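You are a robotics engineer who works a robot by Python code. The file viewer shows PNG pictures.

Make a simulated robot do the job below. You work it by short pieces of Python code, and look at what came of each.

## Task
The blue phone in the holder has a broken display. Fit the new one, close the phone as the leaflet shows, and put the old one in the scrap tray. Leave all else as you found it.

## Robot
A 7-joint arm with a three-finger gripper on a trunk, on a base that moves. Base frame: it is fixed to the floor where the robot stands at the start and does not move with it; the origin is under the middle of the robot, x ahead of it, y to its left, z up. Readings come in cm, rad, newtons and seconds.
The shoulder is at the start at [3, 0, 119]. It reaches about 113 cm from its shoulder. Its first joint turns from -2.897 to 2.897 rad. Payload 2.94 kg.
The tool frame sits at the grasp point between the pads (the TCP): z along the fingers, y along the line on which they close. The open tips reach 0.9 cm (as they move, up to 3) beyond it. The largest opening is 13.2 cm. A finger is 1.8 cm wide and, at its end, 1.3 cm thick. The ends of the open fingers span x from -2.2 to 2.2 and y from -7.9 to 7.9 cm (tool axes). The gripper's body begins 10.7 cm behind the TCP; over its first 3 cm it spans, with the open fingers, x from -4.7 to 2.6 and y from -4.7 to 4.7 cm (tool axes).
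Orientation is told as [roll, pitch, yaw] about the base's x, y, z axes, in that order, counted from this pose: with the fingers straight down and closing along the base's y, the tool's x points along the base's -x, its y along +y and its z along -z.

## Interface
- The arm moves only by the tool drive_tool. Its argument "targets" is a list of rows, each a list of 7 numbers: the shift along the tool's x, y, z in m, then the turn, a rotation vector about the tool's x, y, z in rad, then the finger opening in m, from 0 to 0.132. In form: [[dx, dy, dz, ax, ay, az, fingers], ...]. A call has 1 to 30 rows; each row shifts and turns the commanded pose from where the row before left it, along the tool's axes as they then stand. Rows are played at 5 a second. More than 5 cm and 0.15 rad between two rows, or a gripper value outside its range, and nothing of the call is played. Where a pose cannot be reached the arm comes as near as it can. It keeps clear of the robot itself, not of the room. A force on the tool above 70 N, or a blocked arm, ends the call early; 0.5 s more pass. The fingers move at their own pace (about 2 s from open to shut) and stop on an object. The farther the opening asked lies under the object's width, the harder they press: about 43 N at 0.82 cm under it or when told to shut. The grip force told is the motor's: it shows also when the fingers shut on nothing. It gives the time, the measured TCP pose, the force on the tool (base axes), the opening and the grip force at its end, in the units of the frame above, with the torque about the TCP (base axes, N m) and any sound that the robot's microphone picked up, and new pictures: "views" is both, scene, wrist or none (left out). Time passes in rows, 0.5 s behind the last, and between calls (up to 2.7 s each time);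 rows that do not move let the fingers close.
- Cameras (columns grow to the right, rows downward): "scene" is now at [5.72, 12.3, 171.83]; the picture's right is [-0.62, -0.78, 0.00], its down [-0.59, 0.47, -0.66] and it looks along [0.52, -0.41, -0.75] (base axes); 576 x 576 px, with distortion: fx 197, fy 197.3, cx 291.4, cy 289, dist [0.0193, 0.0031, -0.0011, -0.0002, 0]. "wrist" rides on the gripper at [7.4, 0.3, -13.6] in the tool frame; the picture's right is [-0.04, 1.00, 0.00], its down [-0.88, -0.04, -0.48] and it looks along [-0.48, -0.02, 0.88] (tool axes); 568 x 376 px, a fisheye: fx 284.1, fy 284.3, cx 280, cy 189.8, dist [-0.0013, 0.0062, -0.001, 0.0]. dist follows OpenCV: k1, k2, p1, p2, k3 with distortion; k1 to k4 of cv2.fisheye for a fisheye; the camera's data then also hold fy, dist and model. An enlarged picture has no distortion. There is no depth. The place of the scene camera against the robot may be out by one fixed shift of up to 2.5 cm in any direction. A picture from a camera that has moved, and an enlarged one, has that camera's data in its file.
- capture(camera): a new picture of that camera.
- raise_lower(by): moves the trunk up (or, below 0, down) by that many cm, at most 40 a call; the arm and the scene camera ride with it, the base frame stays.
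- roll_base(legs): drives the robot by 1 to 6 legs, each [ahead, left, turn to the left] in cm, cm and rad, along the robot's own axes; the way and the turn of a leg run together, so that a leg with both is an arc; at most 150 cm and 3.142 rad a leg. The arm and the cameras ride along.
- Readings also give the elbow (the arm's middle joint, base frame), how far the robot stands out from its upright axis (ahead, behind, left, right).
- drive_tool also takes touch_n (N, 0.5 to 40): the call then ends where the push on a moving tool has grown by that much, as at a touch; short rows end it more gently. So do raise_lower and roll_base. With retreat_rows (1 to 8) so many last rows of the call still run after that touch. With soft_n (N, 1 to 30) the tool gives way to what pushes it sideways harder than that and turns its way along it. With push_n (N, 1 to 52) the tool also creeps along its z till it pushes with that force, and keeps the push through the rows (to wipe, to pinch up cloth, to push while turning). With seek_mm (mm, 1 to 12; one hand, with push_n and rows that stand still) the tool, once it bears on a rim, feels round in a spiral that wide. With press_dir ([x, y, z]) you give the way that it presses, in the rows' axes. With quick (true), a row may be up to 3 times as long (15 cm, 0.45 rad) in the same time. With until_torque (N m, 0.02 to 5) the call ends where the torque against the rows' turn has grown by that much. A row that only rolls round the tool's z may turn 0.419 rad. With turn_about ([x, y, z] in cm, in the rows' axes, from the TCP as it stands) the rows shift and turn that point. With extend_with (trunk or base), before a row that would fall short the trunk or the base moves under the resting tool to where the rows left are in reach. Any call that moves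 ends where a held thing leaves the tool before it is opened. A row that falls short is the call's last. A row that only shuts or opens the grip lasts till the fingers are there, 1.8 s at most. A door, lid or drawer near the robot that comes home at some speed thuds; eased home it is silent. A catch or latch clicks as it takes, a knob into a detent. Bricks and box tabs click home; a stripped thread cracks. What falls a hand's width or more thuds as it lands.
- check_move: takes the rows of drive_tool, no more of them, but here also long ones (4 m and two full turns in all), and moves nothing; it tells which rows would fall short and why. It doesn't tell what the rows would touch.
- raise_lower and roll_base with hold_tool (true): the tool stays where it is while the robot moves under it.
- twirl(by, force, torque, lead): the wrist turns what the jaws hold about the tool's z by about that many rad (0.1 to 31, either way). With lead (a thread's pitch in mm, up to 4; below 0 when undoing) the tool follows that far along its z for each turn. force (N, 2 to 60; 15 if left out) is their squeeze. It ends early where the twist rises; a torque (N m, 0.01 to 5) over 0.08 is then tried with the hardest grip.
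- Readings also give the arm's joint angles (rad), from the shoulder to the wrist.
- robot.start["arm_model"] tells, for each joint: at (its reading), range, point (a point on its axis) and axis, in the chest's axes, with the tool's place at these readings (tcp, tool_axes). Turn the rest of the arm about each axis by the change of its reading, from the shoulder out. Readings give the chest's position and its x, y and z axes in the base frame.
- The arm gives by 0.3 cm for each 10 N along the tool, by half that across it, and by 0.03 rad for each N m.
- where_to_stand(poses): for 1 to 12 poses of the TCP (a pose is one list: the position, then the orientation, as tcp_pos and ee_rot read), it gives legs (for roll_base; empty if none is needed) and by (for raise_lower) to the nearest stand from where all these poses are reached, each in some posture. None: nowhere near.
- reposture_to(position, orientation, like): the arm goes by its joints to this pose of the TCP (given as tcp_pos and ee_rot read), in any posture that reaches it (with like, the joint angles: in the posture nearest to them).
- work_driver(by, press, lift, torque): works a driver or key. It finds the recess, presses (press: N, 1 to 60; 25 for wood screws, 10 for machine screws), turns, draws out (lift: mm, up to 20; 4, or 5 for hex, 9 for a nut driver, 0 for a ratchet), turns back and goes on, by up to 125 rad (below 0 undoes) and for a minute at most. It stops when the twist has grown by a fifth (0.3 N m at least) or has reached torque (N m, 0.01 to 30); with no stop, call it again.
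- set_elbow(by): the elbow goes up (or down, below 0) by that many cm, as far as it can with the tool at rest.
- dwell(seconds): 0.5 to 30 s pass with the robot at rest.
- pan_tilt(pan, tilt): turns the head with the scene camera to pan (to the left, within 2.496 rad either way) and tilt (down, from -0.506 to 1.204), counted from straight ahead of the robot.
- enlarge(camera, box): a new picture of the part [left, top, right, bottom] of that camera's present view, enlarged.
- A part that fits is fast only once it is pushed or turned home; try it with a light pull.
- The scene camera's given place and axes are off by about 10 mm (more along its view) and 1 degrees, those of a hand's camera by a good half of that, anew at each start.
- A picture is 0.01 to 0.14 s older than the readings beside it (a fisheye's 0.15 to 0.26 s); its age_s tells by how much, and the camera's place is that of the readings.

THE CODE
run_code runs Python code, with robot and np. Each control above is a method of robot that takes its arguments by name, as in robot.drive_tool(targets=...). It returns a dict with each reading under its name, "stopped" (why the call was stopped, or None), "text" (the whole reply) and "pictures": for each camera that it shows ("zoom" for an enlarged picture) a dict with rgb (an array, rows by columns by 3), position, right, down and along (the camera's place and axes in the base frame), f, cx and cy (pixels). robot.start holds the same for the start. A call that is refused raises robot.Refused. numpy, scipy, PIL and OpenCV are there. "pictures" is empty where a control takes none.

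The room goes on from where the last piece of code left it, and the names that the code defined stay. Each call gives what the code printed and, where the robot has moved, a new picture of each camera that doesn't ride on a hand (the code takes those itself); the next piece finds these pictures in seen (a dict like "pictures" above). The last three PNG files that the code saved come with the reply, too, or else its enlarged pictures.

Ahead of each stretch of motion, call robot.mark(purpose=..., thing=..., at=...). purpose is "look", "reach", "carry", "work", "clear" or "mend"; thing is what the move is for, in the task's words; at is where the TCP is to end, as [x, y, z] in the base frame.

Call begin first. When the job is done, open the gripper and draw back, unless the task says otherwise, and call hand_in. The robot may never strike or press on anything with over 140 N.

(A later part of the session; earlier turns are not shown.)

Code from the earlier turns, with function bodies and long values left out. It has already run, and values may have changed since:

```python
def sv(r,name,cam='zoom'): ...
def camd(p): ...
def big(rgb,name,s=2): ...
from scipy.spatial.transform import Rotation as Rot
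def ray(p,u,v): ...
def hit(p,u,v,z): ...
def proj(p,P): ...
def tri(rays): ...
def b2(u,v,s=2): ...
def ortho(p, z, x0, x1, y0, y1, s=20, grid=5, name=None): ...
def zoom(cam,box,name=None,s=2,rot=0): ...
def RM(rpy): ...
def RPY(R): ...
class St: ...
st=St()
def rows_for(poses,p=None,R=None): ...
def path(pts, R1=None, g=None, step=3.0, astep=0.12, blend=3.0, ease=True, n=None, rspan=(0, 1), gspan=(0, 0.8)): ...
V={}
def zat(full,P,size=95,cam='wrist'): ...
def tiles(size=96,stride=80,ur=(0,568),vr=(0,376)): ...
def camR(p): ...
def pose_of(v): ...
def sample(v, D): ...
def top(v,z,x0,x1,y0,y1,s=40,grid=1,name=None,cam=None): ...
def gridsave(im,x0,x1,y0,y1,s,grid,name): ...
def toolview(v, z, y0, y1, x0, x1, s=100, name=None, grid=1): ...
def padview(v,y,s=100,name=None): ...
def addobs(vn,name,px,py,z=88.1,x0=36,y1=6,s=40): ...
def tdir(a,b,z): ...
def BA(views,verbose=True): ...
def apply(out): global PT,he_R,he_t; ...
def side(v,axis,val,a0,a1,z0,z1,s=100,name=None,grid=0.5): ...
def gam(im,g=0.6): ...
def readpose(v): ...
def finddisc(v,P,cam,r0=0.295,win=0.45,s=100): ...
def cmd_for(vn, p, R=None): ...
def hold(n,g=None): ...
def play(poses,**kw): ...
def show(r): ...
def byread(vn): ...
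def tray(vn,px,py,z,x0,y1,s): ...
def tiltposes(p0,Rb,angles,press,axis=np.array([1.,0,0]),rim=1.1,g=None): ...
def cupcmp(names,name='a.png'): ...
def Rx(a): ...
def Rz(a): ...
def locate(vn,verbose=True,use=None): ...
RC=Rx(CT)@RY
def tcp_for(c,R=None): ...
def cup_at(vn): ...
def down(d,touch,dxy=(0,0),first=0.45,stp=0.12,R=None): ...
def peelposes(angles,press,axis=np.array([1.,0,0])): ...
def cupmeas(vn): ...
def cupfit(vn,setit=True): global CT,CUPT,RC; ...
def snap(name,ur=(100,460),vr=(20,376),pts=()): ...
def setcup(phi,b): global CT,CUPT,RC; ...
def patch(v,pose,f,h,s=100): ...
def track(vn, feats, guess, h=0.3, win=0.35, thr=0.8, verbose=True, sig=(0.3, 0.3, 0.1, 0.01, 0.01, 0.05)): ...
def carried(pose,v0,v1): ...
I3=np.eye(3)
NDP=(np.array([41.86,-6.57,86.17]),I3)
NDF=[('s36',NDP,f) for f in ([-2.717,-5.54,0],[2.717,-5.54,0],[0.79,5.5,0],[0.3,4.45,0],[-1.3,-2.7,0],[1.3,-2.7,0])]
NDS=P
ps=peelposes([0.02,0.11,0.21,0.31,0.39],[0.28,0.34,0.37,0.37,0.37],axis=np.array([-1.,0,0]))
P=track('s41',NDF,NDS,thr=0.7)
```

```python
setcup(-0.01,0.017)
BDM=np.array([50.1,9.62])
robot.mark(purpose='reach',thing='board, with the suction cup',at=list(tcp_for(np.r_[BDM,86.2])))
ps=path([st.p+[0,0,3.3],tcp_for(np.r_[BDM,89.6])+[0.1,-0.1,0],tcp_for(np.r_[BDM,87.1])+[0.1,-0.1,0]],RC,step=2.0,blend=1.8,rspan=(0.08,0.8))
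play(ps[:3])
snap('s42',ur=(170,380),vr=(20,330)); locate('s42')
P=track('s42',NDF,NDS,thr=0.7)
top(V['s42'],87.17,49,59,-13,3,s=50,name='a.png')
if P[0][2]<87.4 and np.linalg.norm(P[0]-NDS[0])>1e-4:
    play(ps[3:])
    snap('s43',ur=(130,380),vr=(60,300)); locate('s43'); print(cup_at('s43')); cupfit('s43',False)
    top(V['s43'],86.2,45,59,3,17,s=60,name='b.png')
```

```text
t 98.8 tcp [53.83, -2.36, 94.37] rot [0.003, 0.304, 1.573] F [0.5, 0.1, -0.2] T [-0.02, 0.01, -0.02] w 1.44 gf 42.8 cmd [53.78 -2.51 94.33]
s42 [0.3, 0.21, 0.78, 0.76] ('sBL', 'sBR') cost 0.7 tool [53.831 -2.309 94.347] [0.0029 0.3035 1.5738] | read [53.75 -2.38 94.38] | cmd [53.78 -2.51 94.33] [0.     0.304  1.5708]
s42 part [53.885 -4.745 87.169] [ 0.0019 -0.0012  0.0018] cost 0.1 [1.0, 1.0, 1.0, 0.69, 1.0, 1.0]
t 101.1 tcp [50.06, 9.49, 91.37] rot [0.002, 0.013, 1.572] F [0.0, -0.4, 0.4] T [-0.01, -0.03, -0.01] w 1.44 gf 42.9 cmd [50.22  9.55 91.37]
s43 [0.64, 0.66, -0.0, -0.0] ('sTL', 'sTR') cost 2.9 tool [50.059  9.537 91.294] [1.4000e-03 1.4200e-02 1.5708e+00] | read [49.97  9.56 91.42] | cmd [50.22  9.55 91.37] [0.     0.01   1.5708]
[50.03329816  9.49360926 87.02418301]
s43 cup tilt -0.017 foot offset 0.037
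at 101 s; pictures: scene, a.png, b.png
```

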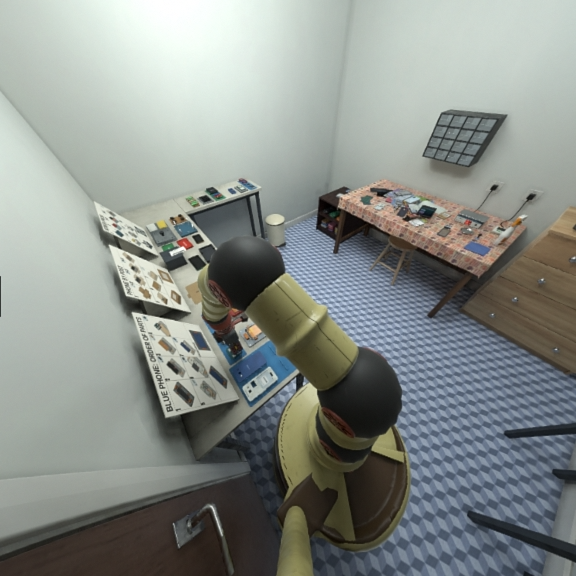

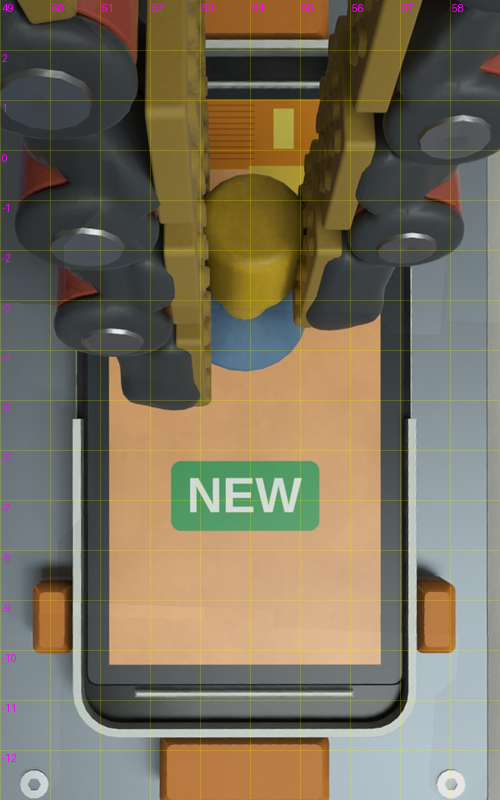

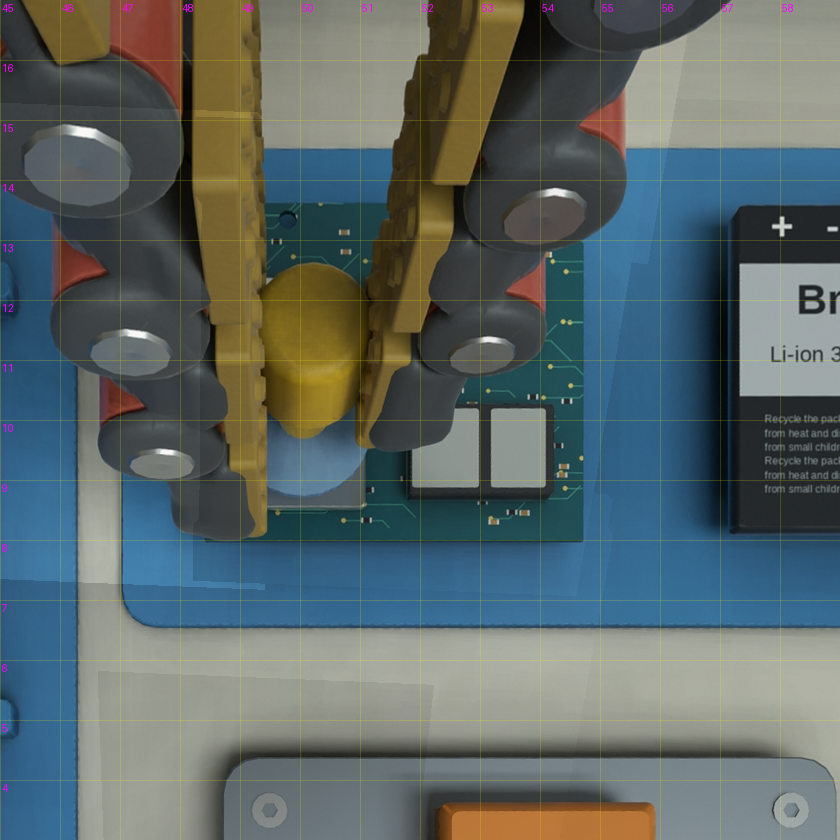

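```python
setcup(-0.015,0.03)
BDP=(np.array([53.885,-1.0,87.27]),I3)
fb=[np.array(f)-BDP[0] for f in ([55.6,-3.4,87.27],[56.72,-2.6,87.27],[53.3,-3.45,87.27],[56.72,-0.1,87.27],[56.7,0.8,87.27],[56.7,-1.3,87.27])]
BDF=[('s25',BDP,f) for f in fb]
P26=track('s26',BDF,BDP,h=0.25)
BDF+=[('s26',P26,np.array(f)-BDP[0]) for f in ([53.05,1.25,87.27],)]
P27=track('s27',BDF,carried(P26,'s26','s27'),h=0.25)
BDF+=[('s27',P27,np.array(f)-BDP[0]) for f in ([52.1,1.5,87.27],)]
P43=track('s43',BDF,(np.array([51.58,10.8,86.05]),I3),h=0.25)
robot.mark(purpose='reach',thing='board, with the suction cup',at=list(tcp_for([50.11,9.54,86.2])))
r=down(1.45,7,dxy=(0.07,0.02),first=0.45)
snap('s44',ur=(170,340),vr=(100,260)); locate('s44'); print(cup_at('s44'))
P44=track('s44',BDF,P43,h=0.25)
def place_cmd(vn,pose,target):
    # command that takes the held part from its measured pose to the target pose
    v=V[vn]; pt,Rt=v['tool']; M=target[1]@pose[1].T
    return target[0]+M@(pt-pose[0]), M@Rt
q,Q=place_cmd('s44',P44,(BDP[0]+[0,0,0.75],I3)); print(q,RPY(Q))
robot.mark(purpose='carry',thing='board onto its pins in the phone',at=list(q-[0,0,0.75]))
o=np.array([0.13,-0.07,0])
play(path([st.p+[0,0,3.3],q+o+[0,0,1.4],q+o],Rz(Rot.from_matrix(P44[1].T).as_rotvec()[2])@RC,step=1.8,blend=1.3))
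snap('s45',ur=(170,380),vr=(20,280)); locate('s45')
P45=track('s45',BDF,carried(P44,'s44','s45'),h=0.25)
top(V['s45'],87.5,49,59,-6,4,s=90,name='a.png'); zoom('scene',[236,304,284,352],'b.png');
```

```text
s26 part [53.938 -0.967 87.248] [-0.0013  0.0005  0.0012] cost 0.1 [1.0, 0.97, 0.99, 0.99, 0.51, 0.96]
s27 part [53.996 -0.921 89.154] [-0.0036  0.0051 -0.001 ] cost 0.3 [0.99, 0.97, 0.99, 0.99, 0.51, 0.95, 0.98]
s43 part [51.583 10.831 86.043] [-0.0005 -0.001  -0.0018] cost 0.1 [0.99, 0.97, 0.97, 0.99, 0.52, 0.96, 0.92, 0.52]
t 103.2 tcp [50.15, 9.73, 90.58] rot [0.003, 0.013, 1.572] F [-1.4, -0.4, 2.3] T [0.0, 0.0, -0.01] w 1.44 gf 42.8 cmd [50.29  9.57 90.58]
    stopped in row 8: the force on the tool changed by as much as was asked; the commanded pose now lies on the row's line, as far along as the tool got
s44 [0.62, 0.64, -0.0, -0.0] ('sTL', 'sTR') cost 0.8 tool [50.098  9.666 90.536] [0.0031 0.0146 1.5717] | read [50.1   9.68 90.53] | cmd [50.29  9.57 90.58] [0.     0.01   1.5708]
[50.06443512  9.63345574 86.26622914]
s44 part [51.591 10.835 86.041] [ 0.0005 -0.0004 -0.0014] cost 0.1 [1.0, 0.97, 0.97, 0.99, 0.8, 0.95, 0.92, 0.53]
[52.39481648 -2.16934681 92.51587001] [0.00350399 0.01513206 1.57317959]
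t 106.5 tcp [52.45, -2.04, 92.31] rot [0.002, 0.013, 1.572] F [-0.9, -0.1, -0.5] T [0.03, 0.03, 0.01] w 1.44 gf 42.9 cmd [52.52 -2.24 92.52]
s45 [0.2, 0.67, 0.77, 0.75] ('sTR', 'sBL', 'sBR') cost 2.9 tool [52.279 -2.145 92.437] [0.0036 0.0132 1.5714] | read [52.39 -2.09 92.35] | cmd [52.52 -2.24 92.52] [-0.      0.015   1.5722]
s45 part [53.773 -0.97  87.925] [ 0.0012  0.0022 -0.0021] cost 0.1 [0.97, 0.98, 0.97, 0.99, 0.84, 0.96, 0.92, 0.48]
12.03 times;;
at 107 s; pictures: scene, a.png, b.png
```

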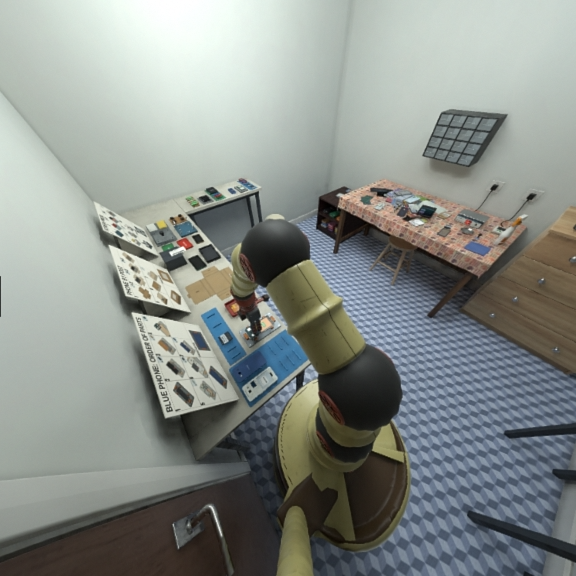

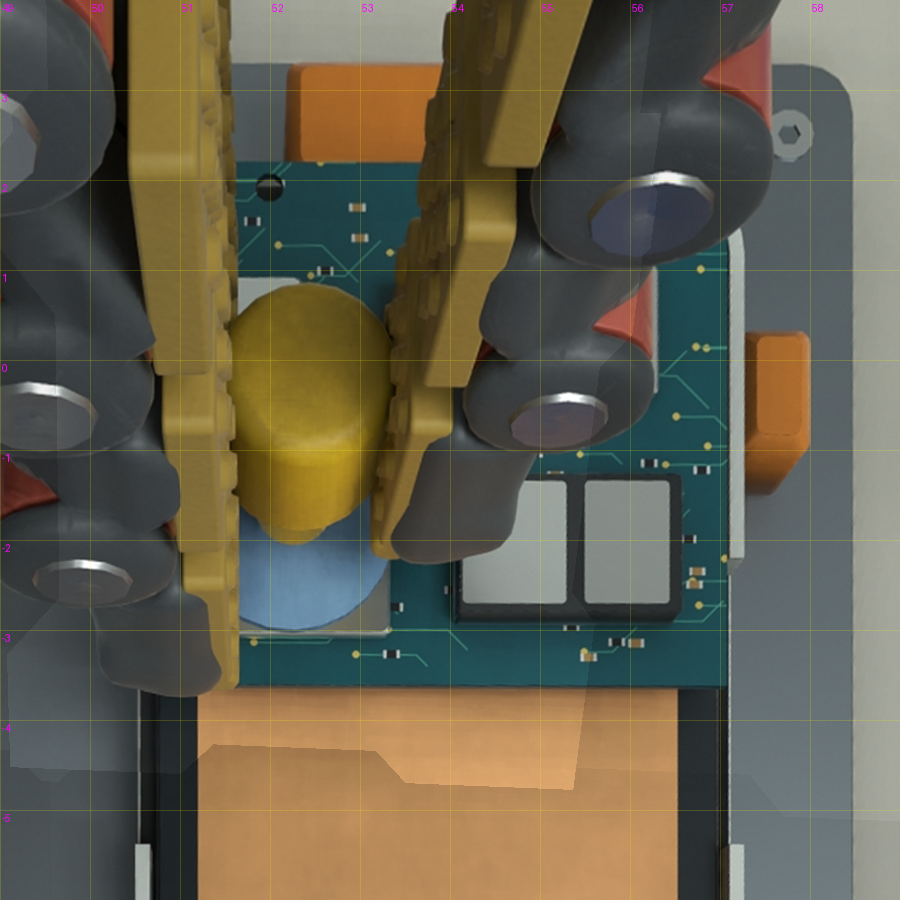

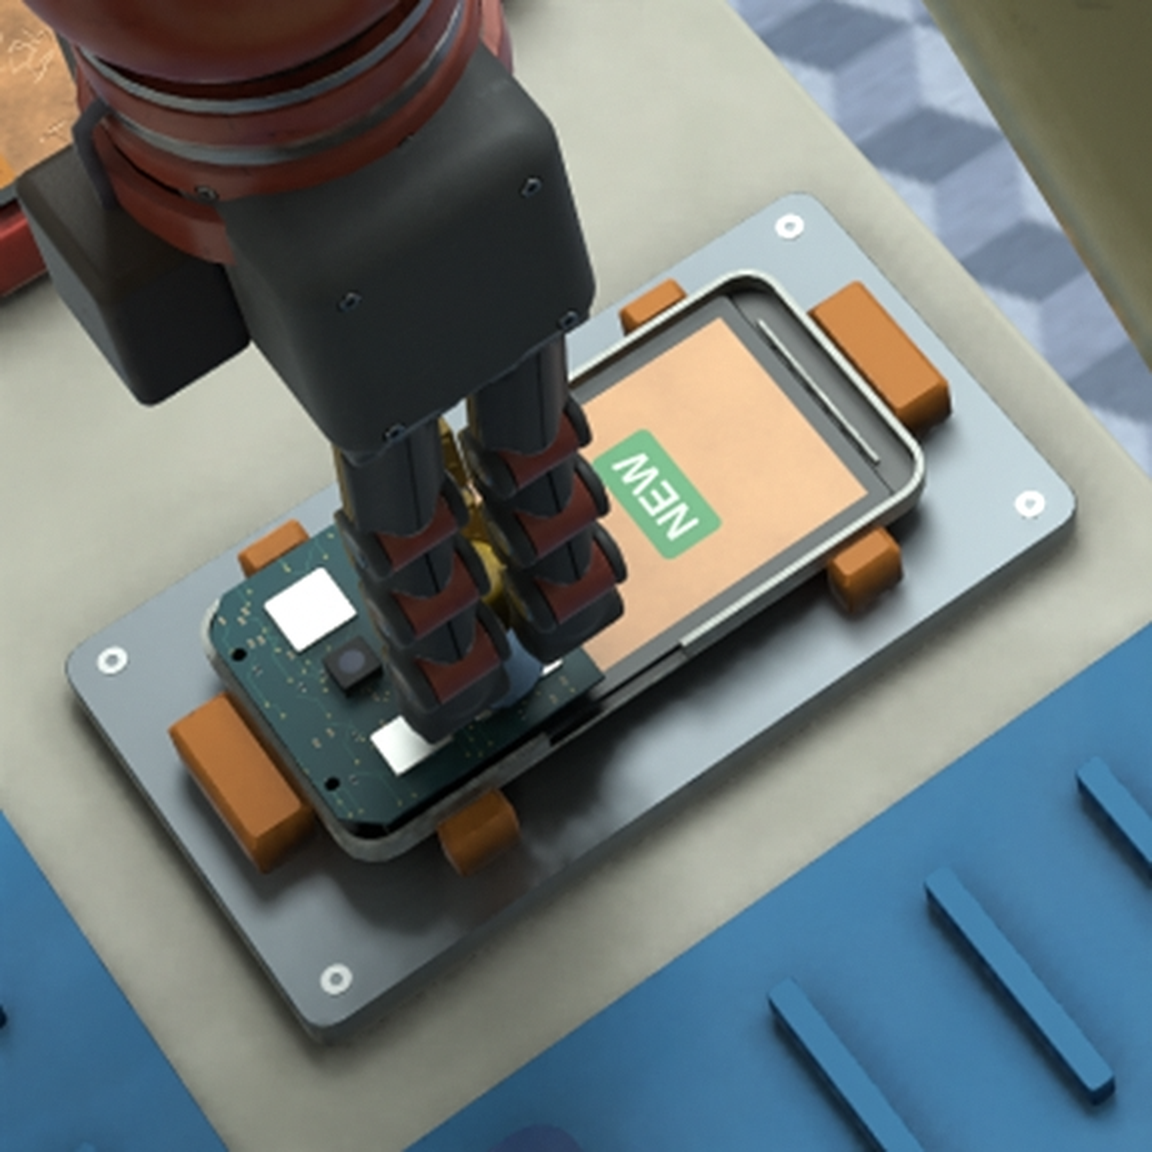

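```python
q=st.p+[0.10,-0.03,-0.17]
r=play([(q,Rz(0.002)@st.R,0)],touch_n=2.5)
snap('s46',ur=(170,340),vr=(100,260)); locate('s46')
P46=track('s46',BDF,carried(P45,'s45','s46'),h=0.25)
e=BDP[0][:2]-P46[0][:2]; print(e)
if np.abs(e).max()<0.05:
    r=down(1.05,5,dxy=e*0.7,first=0.12,stp=0.11)
    snap('s47',ur=(170,340),vr=(100,260)); locate('s47')
    P47=track('s47',BDF,carried(P45,'s45','s47'),h=0.25)
    top(V['s47'],87.3,49,59,-6,4,s=90,name='a.png'); zoom('scene',[236,304,284,352],'b.png')
else: top(V['s46'],87.5,49,59,-6,4,s=60,name='a.png')
```

```text
t 107.2 tcp [52.55, -2.25, 92.1] rot [0.001, 0.012, 1.572] F [0.2, -0.4, -0.8] T [-0.01, 0.01, -0.01] w 1.44 gf 42.9 cmd [52.62 -2.27 92.35]
s46 [0.21, 0.47, 0.77, 0.75] ('sTR', 'sBL', 'sBR') cost 2.3 tool [52.469 -2.14  92.238] [1.5000e-03 1.2600e-02 1.5717e+00] | read [52.52 -2.28 92.13] | cmd [52.62 -2.27 92.35] [0.     0.015  1.5742]
s46 part [53.973 -0.963 87.731] [ 0.0006  0.0016 -0.0019] cost 0.1 [0.99, 0.97, 0.97, 0.99, 0.84, 0.96, 0.92, 0.41]
[-0.0879138  -0.03706734]
at 107 s; pictures: scene, a.png
```

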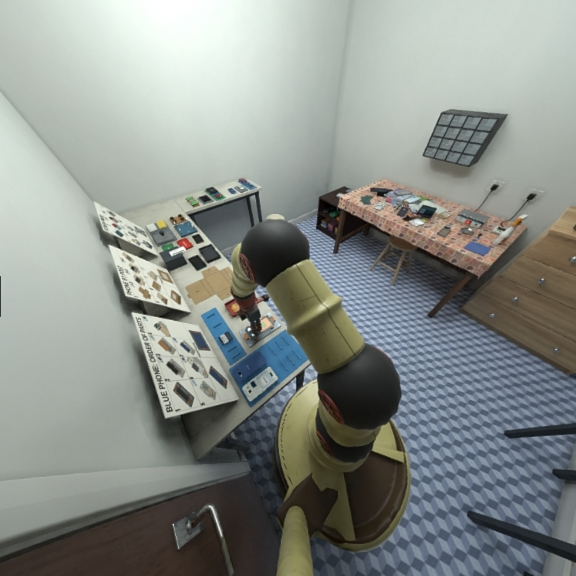

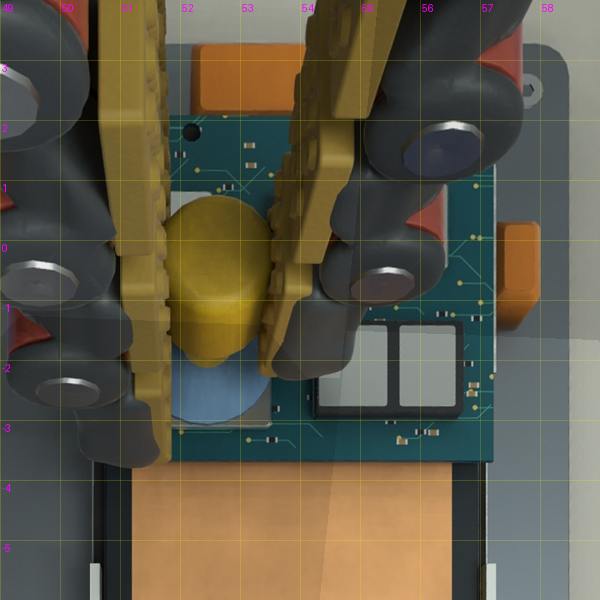

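```python
q=st.p+[-0.07,-0.05,-0.09]
r=play([(q,st.R,0)],touch_n=2.5)
snap('s46b',ur=(170,340),vr=(100,260)); locate('s46b')
P46=track('s46b',BDF,carried(P45,'s45','s46b'),h=0.25)
e=BDP[0][:2]-P46[0][:2]; print(e)
if np.abs(e).max()<0.05:
    r=down(1.0,5,dxy=e*0.6,first=0.12,stp=0.11)
    snap('s47',ur=(170,340),vr=(100,260)); locate('s47')
    P47=track('s47',BDF,carried(P45,'s45','s47'),h=0.25)
    top(V['s47'],87.3,49,59,-6,4,s=90,name='a.png'); zoom('scene',[236,304,284,352],'b.png')
else: top(V['s46b'],87.5,49,59,-6,4,s=60,name='a.png')
```

```text
t 107.7 tcp [52.47, -2.05, 92.17] rot [0.001, 0.013, 1.575] F [0.0, 0.7, -0.9] T [-0.03, -0.01, -0.01] w 1.44 gf 43.1 cmd [52.55 -2.32 92.26]
s46b [0.24, 0.46, 0.77, 0.75] ('sTR', 'sBL', 'sBR') cost 0.8 tool [52.478 -2.159 92.221] [1.0000e-03 1.2400e-02 1.5715e+00] | read [52.43 -2.08 92.21] | cmd [52.55 -2.32 92.26] [0.     0.015  1.5742]
s46b part [53.984 -0.981 87.715] [ 0.0008  0.0011 -0.0022] cost 0.1 [1.0, 0.97, 0.97, 0.99, 0.84, 0.96, 0.92, 0.39]
[-0.09904831 -0.0186482 ]
at 108 s; pictures: scene, a.png
```

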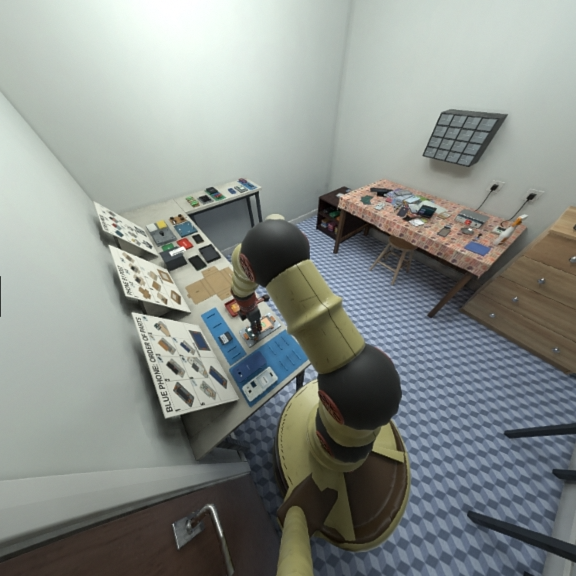

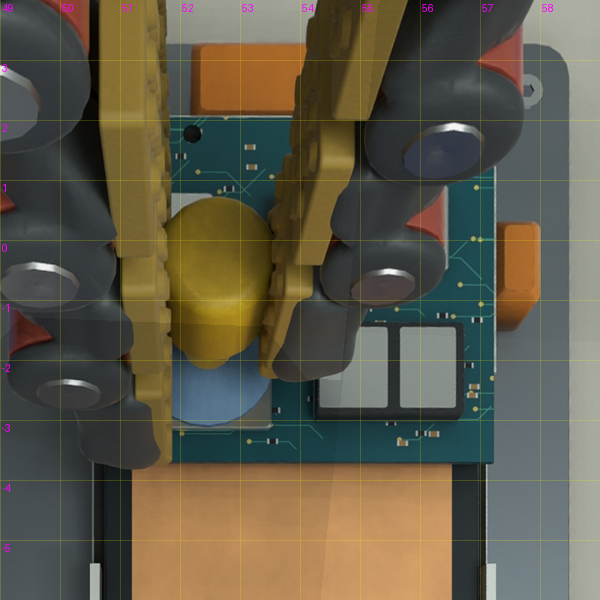

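```python
q=st.p+[-0.08,0,-0.08]
r=play([(q,st.R,0),(q+[0,0,-0.12],st.R,0)],touch_n=2.0)
snap('s46c',ur=(170,340),vr=(100,260)); locate('s46c')
P46=track('s46c',BDF,carried(P45,'s45','s46c'),h=0.25)
e=BDP[0][:2]-P46[0][:2]; print(e)
if np.abs(e).max()<0.055:
    r=down(0.85,5,dxy=e*0.5,first=0.11,stp=0.11)
    snap('s47',ur=(170,340),vr=(100,260)); locate('s47')
    P47=track('s47',BDF,carried(P45,'s45','s47'),h=0.25)
    top(V['s47'],87.3,49,59,-6,4,s=90,name='a.png'); zoom('scene',[236,304,284,352],'b.png')
else: top(V['s46c'],87.5,49,59,-6,4,s=60,name='a.png')
```

```text
t 108.3 tcp [52.24, -2.2, 91.91] rot [0.003, 0.011, 1.572] F [-0.9, -0.6, 0.3] T [-0.01, 0.0, 0.01] w 1.44 gf 42.5 cmd [52.47 -2.32 92.06]
s46c [0.21, 0.69, 0.77, 0.74] ('sTR', 'sBL', 'sBR') cost 0.9 tool [52.306 -2.192 92.019] [0.0017 0.0128 1.5718] | read [52.28 -2.22 91.92] | cmd [52.47 -2.32 92.06] [0.     0.015  1.5742]
s46c part [53.809 -1.016 87.512] [ 0.0004  0.0017 -0.0019] cost 0.1 [1.0, 0.98, 0.97, 0.99, 0.84, 0.96, 0.92, 0.43]
[0.07595113 0.01629464]
at 108 s; pictures: scene, a.png
```

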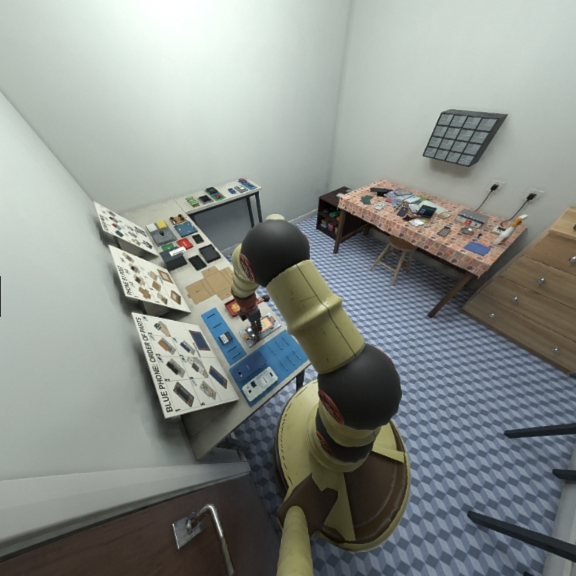

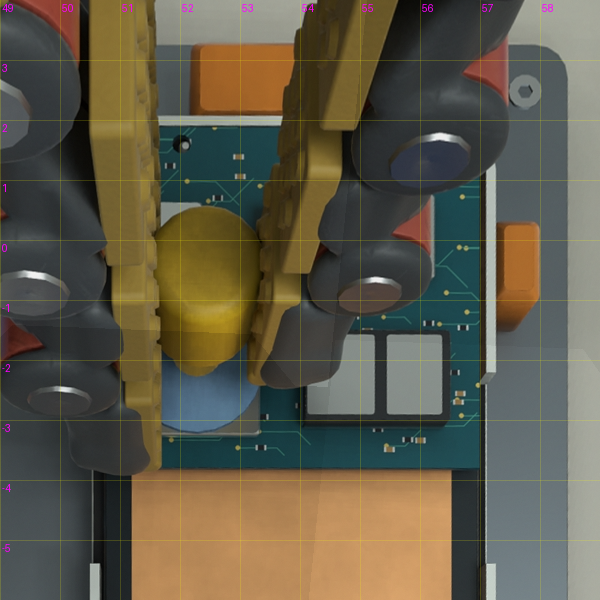

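```python
r=down(0.85,5,dxy=(0.05,0.01),first=0.11,stp=0.11)
snap('s47',ur=(170,340),vr=(100,260)); locate('s47'); print(cup_at('s47'))
P47=track('s47',BDF,carried(P45,'s45','s47'),h=0.25)
top(V['s47'],87.3,49,59,-6,4,s=90,name='a.png'); zoom('scene',[236,304,284,352],'b.png');
```

```text
t 110.0 tcp [52.46, -2.27, 91.64] rot [0.003, 0.011, 1.572] F [0.3, 0.5, 3.1] T [0.04, 0.03, 0.0] w 1.44 gf 42.8 cmd [52.52 -2.31 91.64]
    stopped in row 6: the force on the tool changed by as much as was asked; the commanded pose now lies on the row's line, as far along as the tool got
s47 [0.2, 0.66, 0.76, 0.74] ('sTR', 'sBL', 'sBR') cost 0.8 tool [52.436 -2.225 91.74 ] [0.0026 0.0111 1.572 ] | read [52.48 -2.25 91.71] | cmd [52.52 -2.31 91.64] [0.     0.015  1.5742]
[52.40446994 -2.24213055 87.46967595]
s47 part [53.934 -1.04  87.246] [ 0.003  -0.0002 -0.0006] cost 0.1 [0.99, 0.98, 0.97, 0.99, 0.82, 0.97, 0.93, 0.24]
12.03 times;;
at 110 s; pictures: scene, a.png, b.png
```

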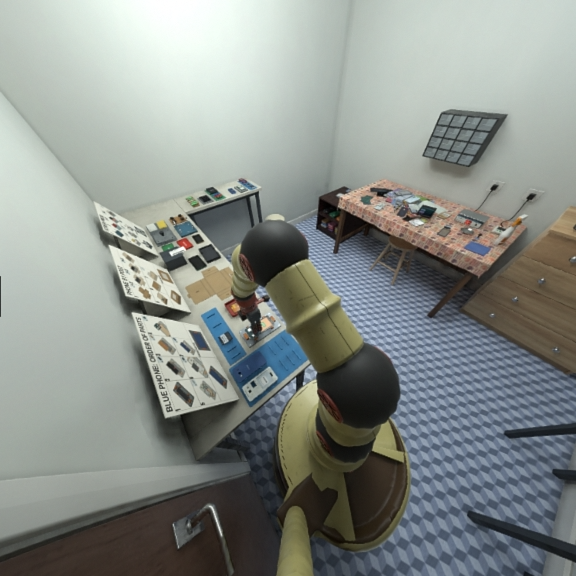

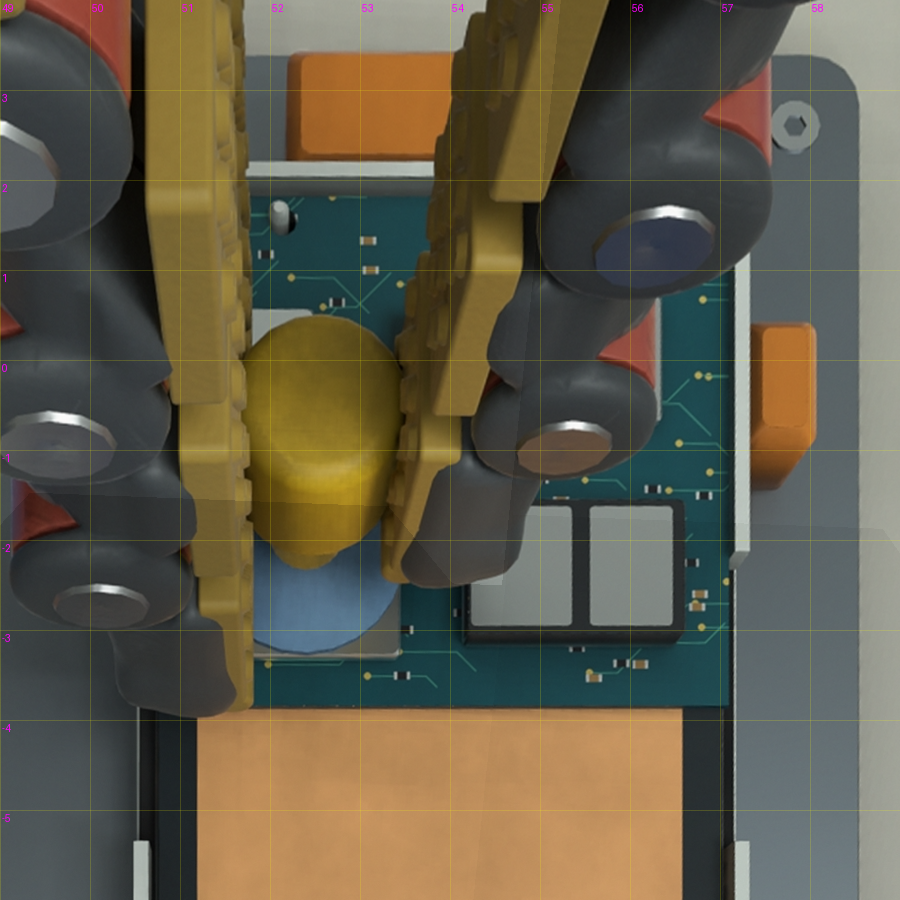

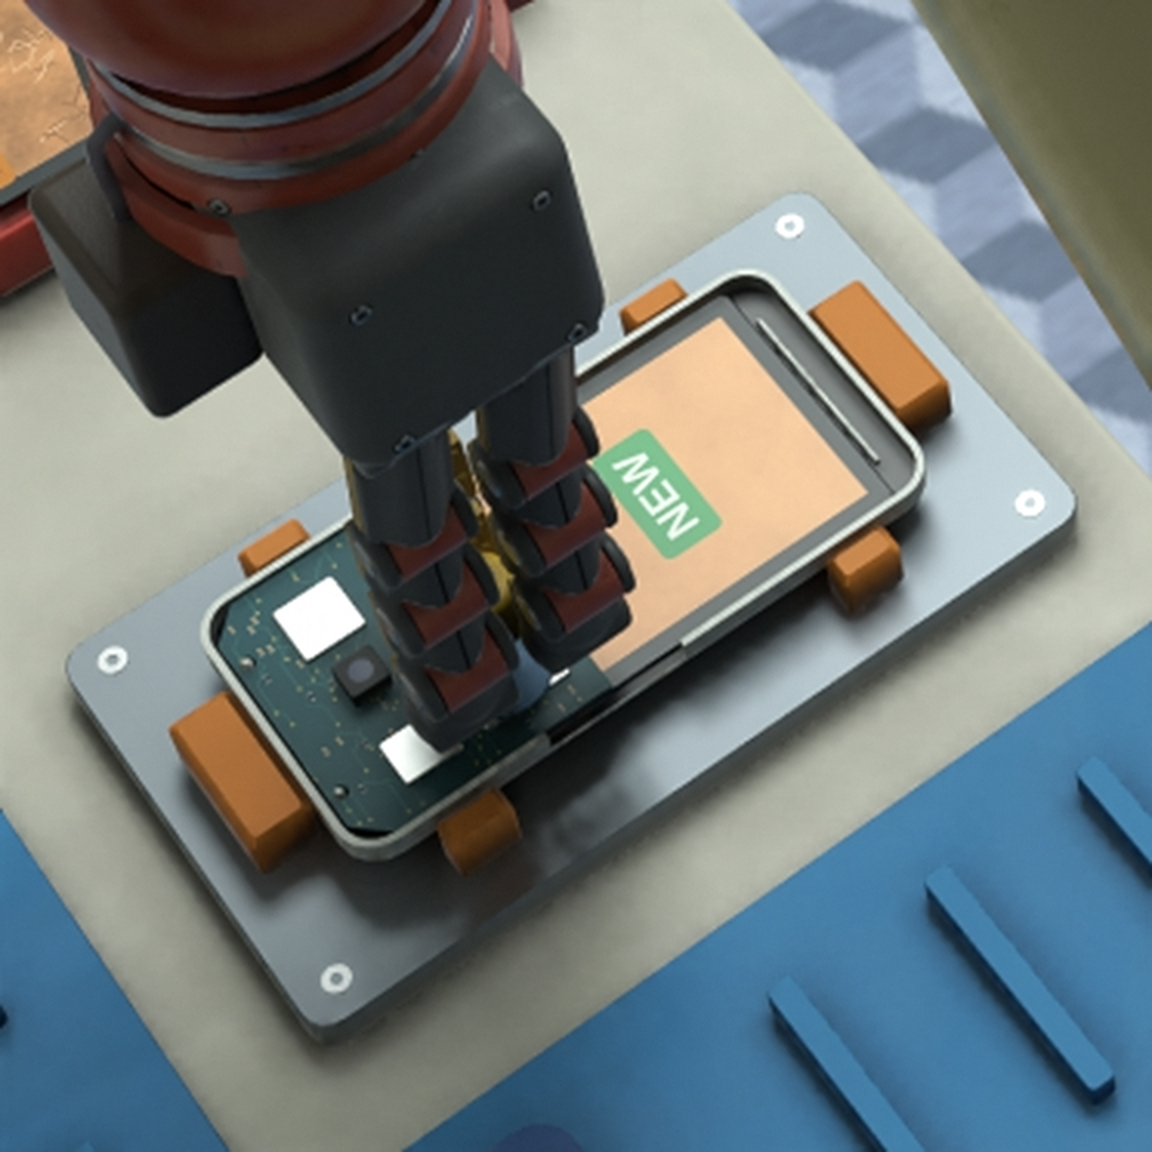

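```python
ps=peelposes([0.02,0.11,0.21,0.31,0.40],[0.18,0.24,0.28,0.3,0.3],axis=np.array([-1.,0,0]))
robot.mark(purpose='work',thing='peel the suction cup off the board',at=list(ps[-1][0]))
play(ps)
snap('s48',ur=(170,380),vr=(20,280)); locate('s48')
P48=track('s48',BDF,P47,h=0.25,thr=0.7)
top(V['s48'],87.3,49,59,-13,4,s=60,name='a.png'); cupfit('s48',False)
```

```text
t 111.5 tcp [52.54, -0.26, 91.61] rot [0.009, 0.42, 1.58] F [-0.8, 0.7, 4.5] T [0.02, 0.0, -0.03] w 1.5 gf 43.2 cmd [52.52 -0.56 91.42]
s48 [0.25, 0.38, 0.77, 0.78] ('sBL', 'sBR') cost 0.4 tool [52.501 -0.295 91.589] [0.0104 0.4222 1.5769] | read [52.48 -0.31 91.6 ] | cmd [52.52 -0.56 91.42] [1.5000e-03 4.1500e-01 1.5746e+00]
s48 part [53.971 -0.956 87.198] [0.0019 0.0033 0.0012] cost 0.5 [0.97, 0.96, 0.67, 0.98, 0.33, 0.94, 0.92, 0.37]
s48 cup tilt -0.042 foot offset 0.077
at 111 s; pictures: scene, a.png
```

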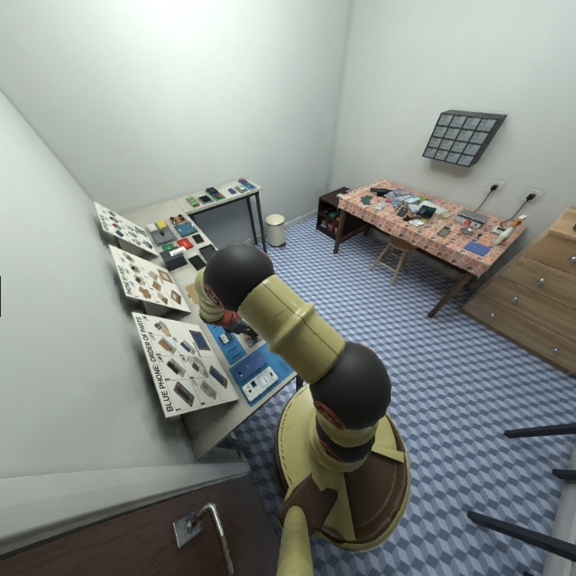

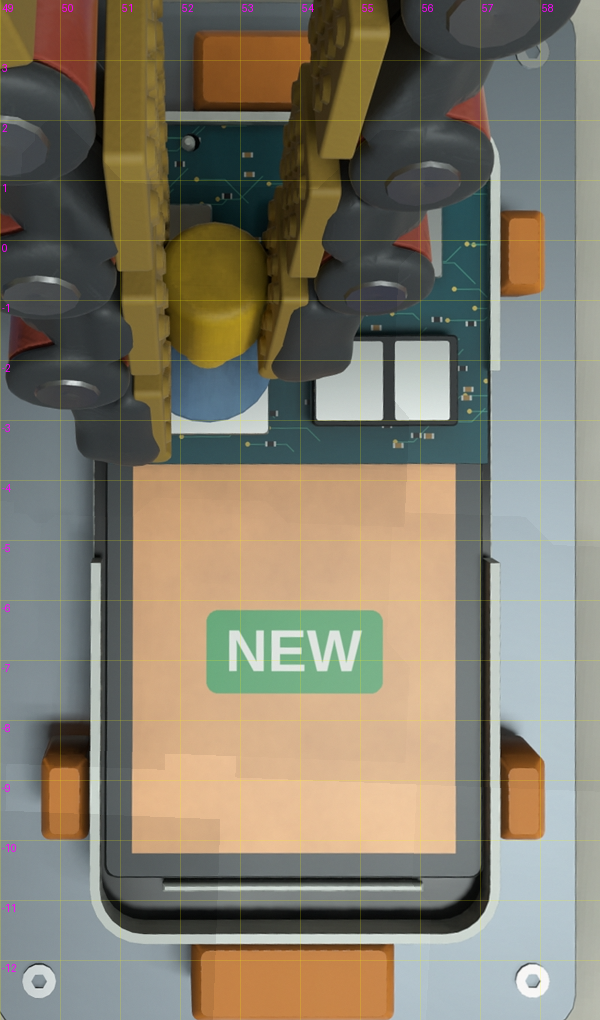

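```python
setcup(-0.04,0.075)
MFP=(np.array([53.885,-4.774,87.75]),I3)
MFF=[('s19',MFP,np.array(f)-MFP[0]) for f in ([55.25,-10.45,87.75],[56.35,-10.9,87.75],[55.2,-0.03,87.75],[52.7,-7.25,87.33],[55.1,-7.25,87.33],[51.3,-9.76,87.75],[56.47,-9.76,87.75])]
track('s21',MFF,(MFP[0]+[0.05,-0.1,1.95],I3),h=0.25); PM=track('s22',MFF,(np.array([32.41,8.85,86.5]),I3),h=0.25)
MFM=np.array([32.42,7.9])
robot.mark(purpose='reach',thing='mid-frame, with the suction cup',at=list(tcp_for(np.r_[MFM,86.08])))
o=np.array([0.13,-0.1,0])
ps=path([st.p+[0,0,3.2],tcp_for(np.r_[MFM,89.8])+o,tcp_for(np.r_[MFM,87.0])+o],RC,step=2.3,blend=1.6,rspan=(0.07,0.75))
play(ps[:3])
snap('s49',ur=(170,380),vr=(20,280)); locate('s49')
P49=track('s49',BDF,P47,h=0.25,thr=0.7); track('s49',NDF,NDS,thr=0.9)
top(V['s49'],87.3,49,59,-13,4,s=50,name='a.png')
if abs(P49[0][2]-87.27)<0.08 and np.linalg.norm(P49[0]-P47[0])>1e-4:
    play(ps[3:])
    snap('s50',ur=(170,380),vr=(20,280)); byread('s50'); cupfit('s50'); print(cup_at('s50'))
    P50=track('s50',MFF,PM,h=0.25)
    top(V['s50'],86.45,26,40,0,18,s=50,name='b.png')
```

```text
s21 part [53.927 -4.881 89.664] [-0.0029  0.005  -0.001 ] cost 0.5 [0.99, 0.92, 1.0, 0.71, 0.99, 0.94, 0.98]
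s22 part [32.413  8.87  86.496] [-0.0025  0.0014 -0.0001] cost 0.2 [0.99, 0.99, 1.0, 0.7, 0.99, 0.92, 0.99]
t 112.6 tcp [51.4, 0.0, 94.57] rot [-0.001, 0.385, 1.577] F [0.4, 0.1, -1.6] T [0.01, 0.05, -0.03] w 1.5 gf 43.1 cmd [51.62 -0.18 94.51]
s49 [0.22, 0.65, 0.83, 0.78] ('sTR', 'sBL', 'sBR') cost 1.9 tool [5.1477e+01 1.4000e-02 9.4600e+01] [-9.0000e-04  3.8620e-01  1.5766e+00] | read [ 5.137e+01 -1.000e-02  9.460e+01] | cmd [51.62 -0.18 94.51] [1.3000e-03 3.7960e-01 1.5742e+00]
s49 part [53.944 -1.012 87.264] [ 0.0064 -0.0004  0.0082] cost 0.5 [0.98, 0.96, 0.72, 0.98, 0.49, 0.95, 0.19, 0.31]
s49 part [53.903 -4.734 87.173] [-0.0012  0.      0.0003] cost 0.2 [1.0, 1.0, 0.49, 0.52, 1.0, 1.0]
t 115.5 tcp [32.57, 8.05, 91.34] rot [0.0, 0.043, 1.571] F [-0.3, -1.5, 0.5] T [0.0, 0.04, 0.04] w 1.5 gf 42.4 cmd [32.57  7.9  91.27]
s50 read [32.461  8.015 91.398] [0.0021 0.045  1.5719]
s50 cup tilt -0.046 foot offset 0.087
[32.43263275  7.91000349 87.12833337]
s50 part [32.392  8.782 86.384] [-0.0027  0.0033 -0.003 ] cost 1.6 [0.99, 1.0, 0.99, 0.89, 0.99, 0.9, 0.99]
at 116 s; pictures: scene, a.png, b.png
```

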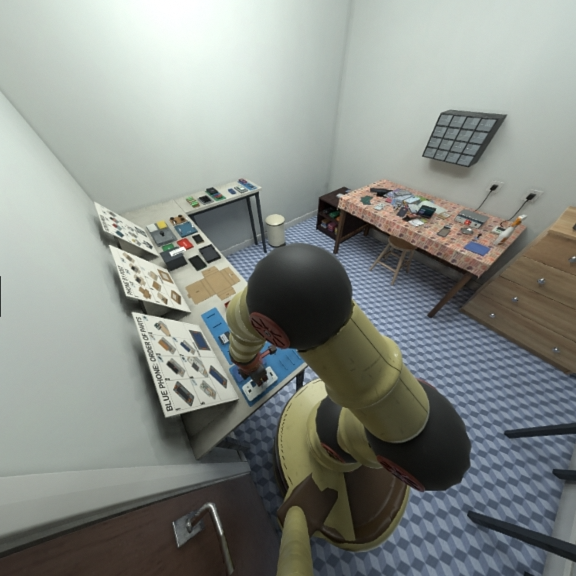

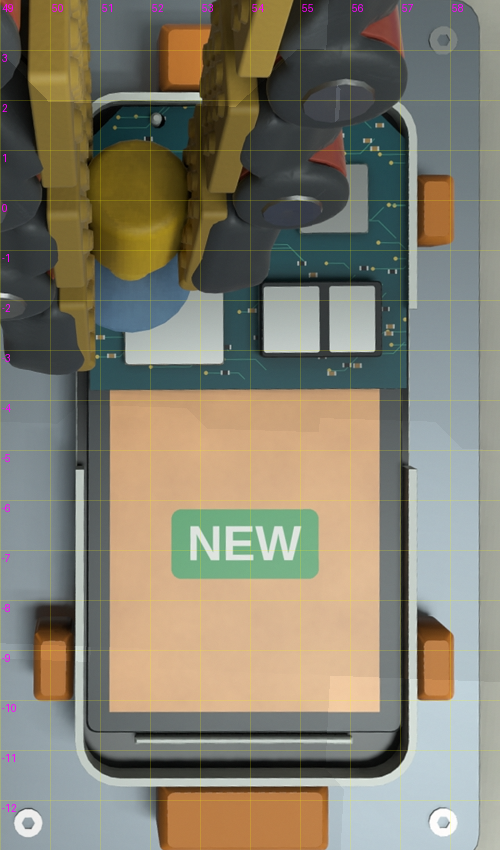

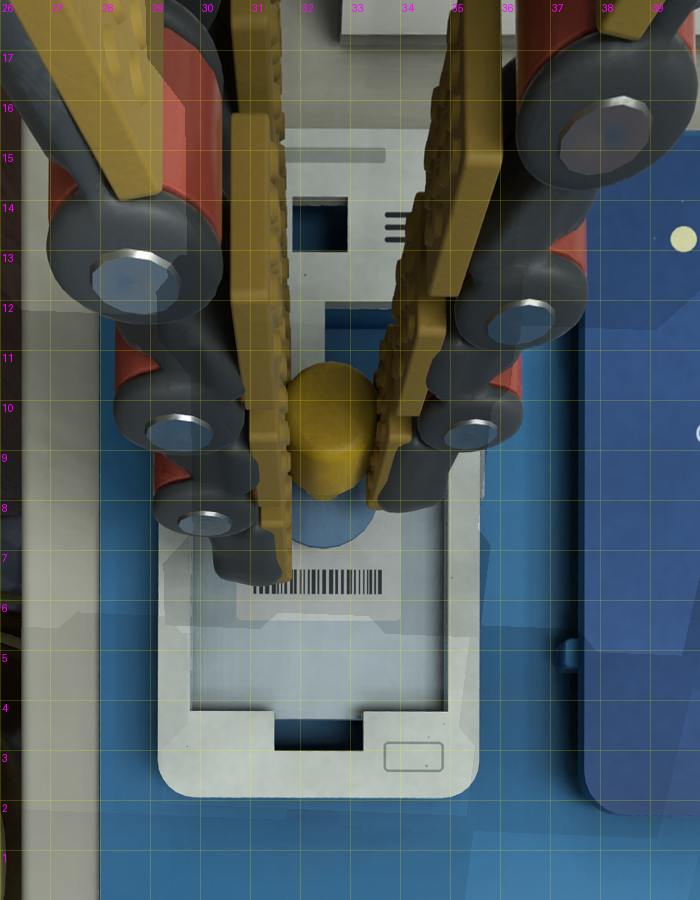

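```python
r=down(1.7,7,dxy=(-0.03,-0.05),first=0.7,R=RC)
snap('s51',ur=(170,380),vr=(20,280)); byread('s51'); print(cup_at('s51'))
P51=track('s51',MFF,P50,h=0.25)
q,Q=place_cmd('s51',P51,(MFP[0]+[0.015,0,1.05],I3)); print(q,RPY(Q))
robot.mark(purpose='carry',thing='mid-frame into the phone',at=list(q-[0,0,1.05]))
o=np.array([0.13,-0.09,0])
play(path([st.p+[0,0,3.6],q+o+[0,0,1.5],q+o],Rz(Rot.from_matrix(P51[1].T).as_rotvec()[2])@RC,step=2.2,blend=1.5))
snap('s52',ur=(170,380),vr=(20,280)); locate('s52')
P52=track('s52',MFF,carried(P51,'s51','s52'),h=0.25)
top(V['s52'],87.5,49,59,-13,4,s=55,name='a.png'); zoom('scene',[236,304,284,352],'b.png');
```

```text
t 117.5 tcp [32.46, 7.95, 90.34] rot [0.003, 0.047, 1.571] F [-0.7, 0.9, 1.8] T [0.01, 0.02, 0.02] w 1.5 gf 42.7 cmd [32.54  7.85 90.34]
    stopped in row 7: the force on the tool changed by as much as was asked; the commanded pose now lies on the row's line, as far along as the tool got
s51 read [32.412  7.925 90.301] [0.0028 0.0485 1.5702]
[32.37995187  7.80537706 86.03172526]
s51 part [32.399  8.802 86.467] [-0.0025  0.0016 -0.0048] cost 1.1 [0.99, 0.99, 1.0, 0.7, 1.0, 0.94, 0.97]
[53.91073928 -5.66023305 92.63177244] [1.17448445e-03 4.59845955e-02 1.57497489e+00]
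t 121.3 tcp [53.92, -5.64, 92.56] rot [0.003, 0.047, 1.571] F [-0.1, 0.6, -0.3] T [0.0, 0.01, 0.0] w 1.5 gf 42.9 cmd [54.04 -5.75 92.63]
s52 [0.15, 0.14, 0.69, 0.77] ('sBL', 'sBR') cost 0.2 tool [53.897 -5.645 92.652] [5.0000e-04 4.7400e-02 1.5714e+00] | read [53.91 -5.66 92.62] | cmd [54.04 -5.75 92.63] [-0.      0.0459  1.5756]
s52 part [53.896 -4.766 88.821] [-0.0089 -0.0002 -0.0048] cost 0.8 [0.99, 1.0, 1.0, 0.7, 1.0, 0.9, 0.98]
12.03 times;;
at 121 s; pictures: scene, a.png, b.png
```

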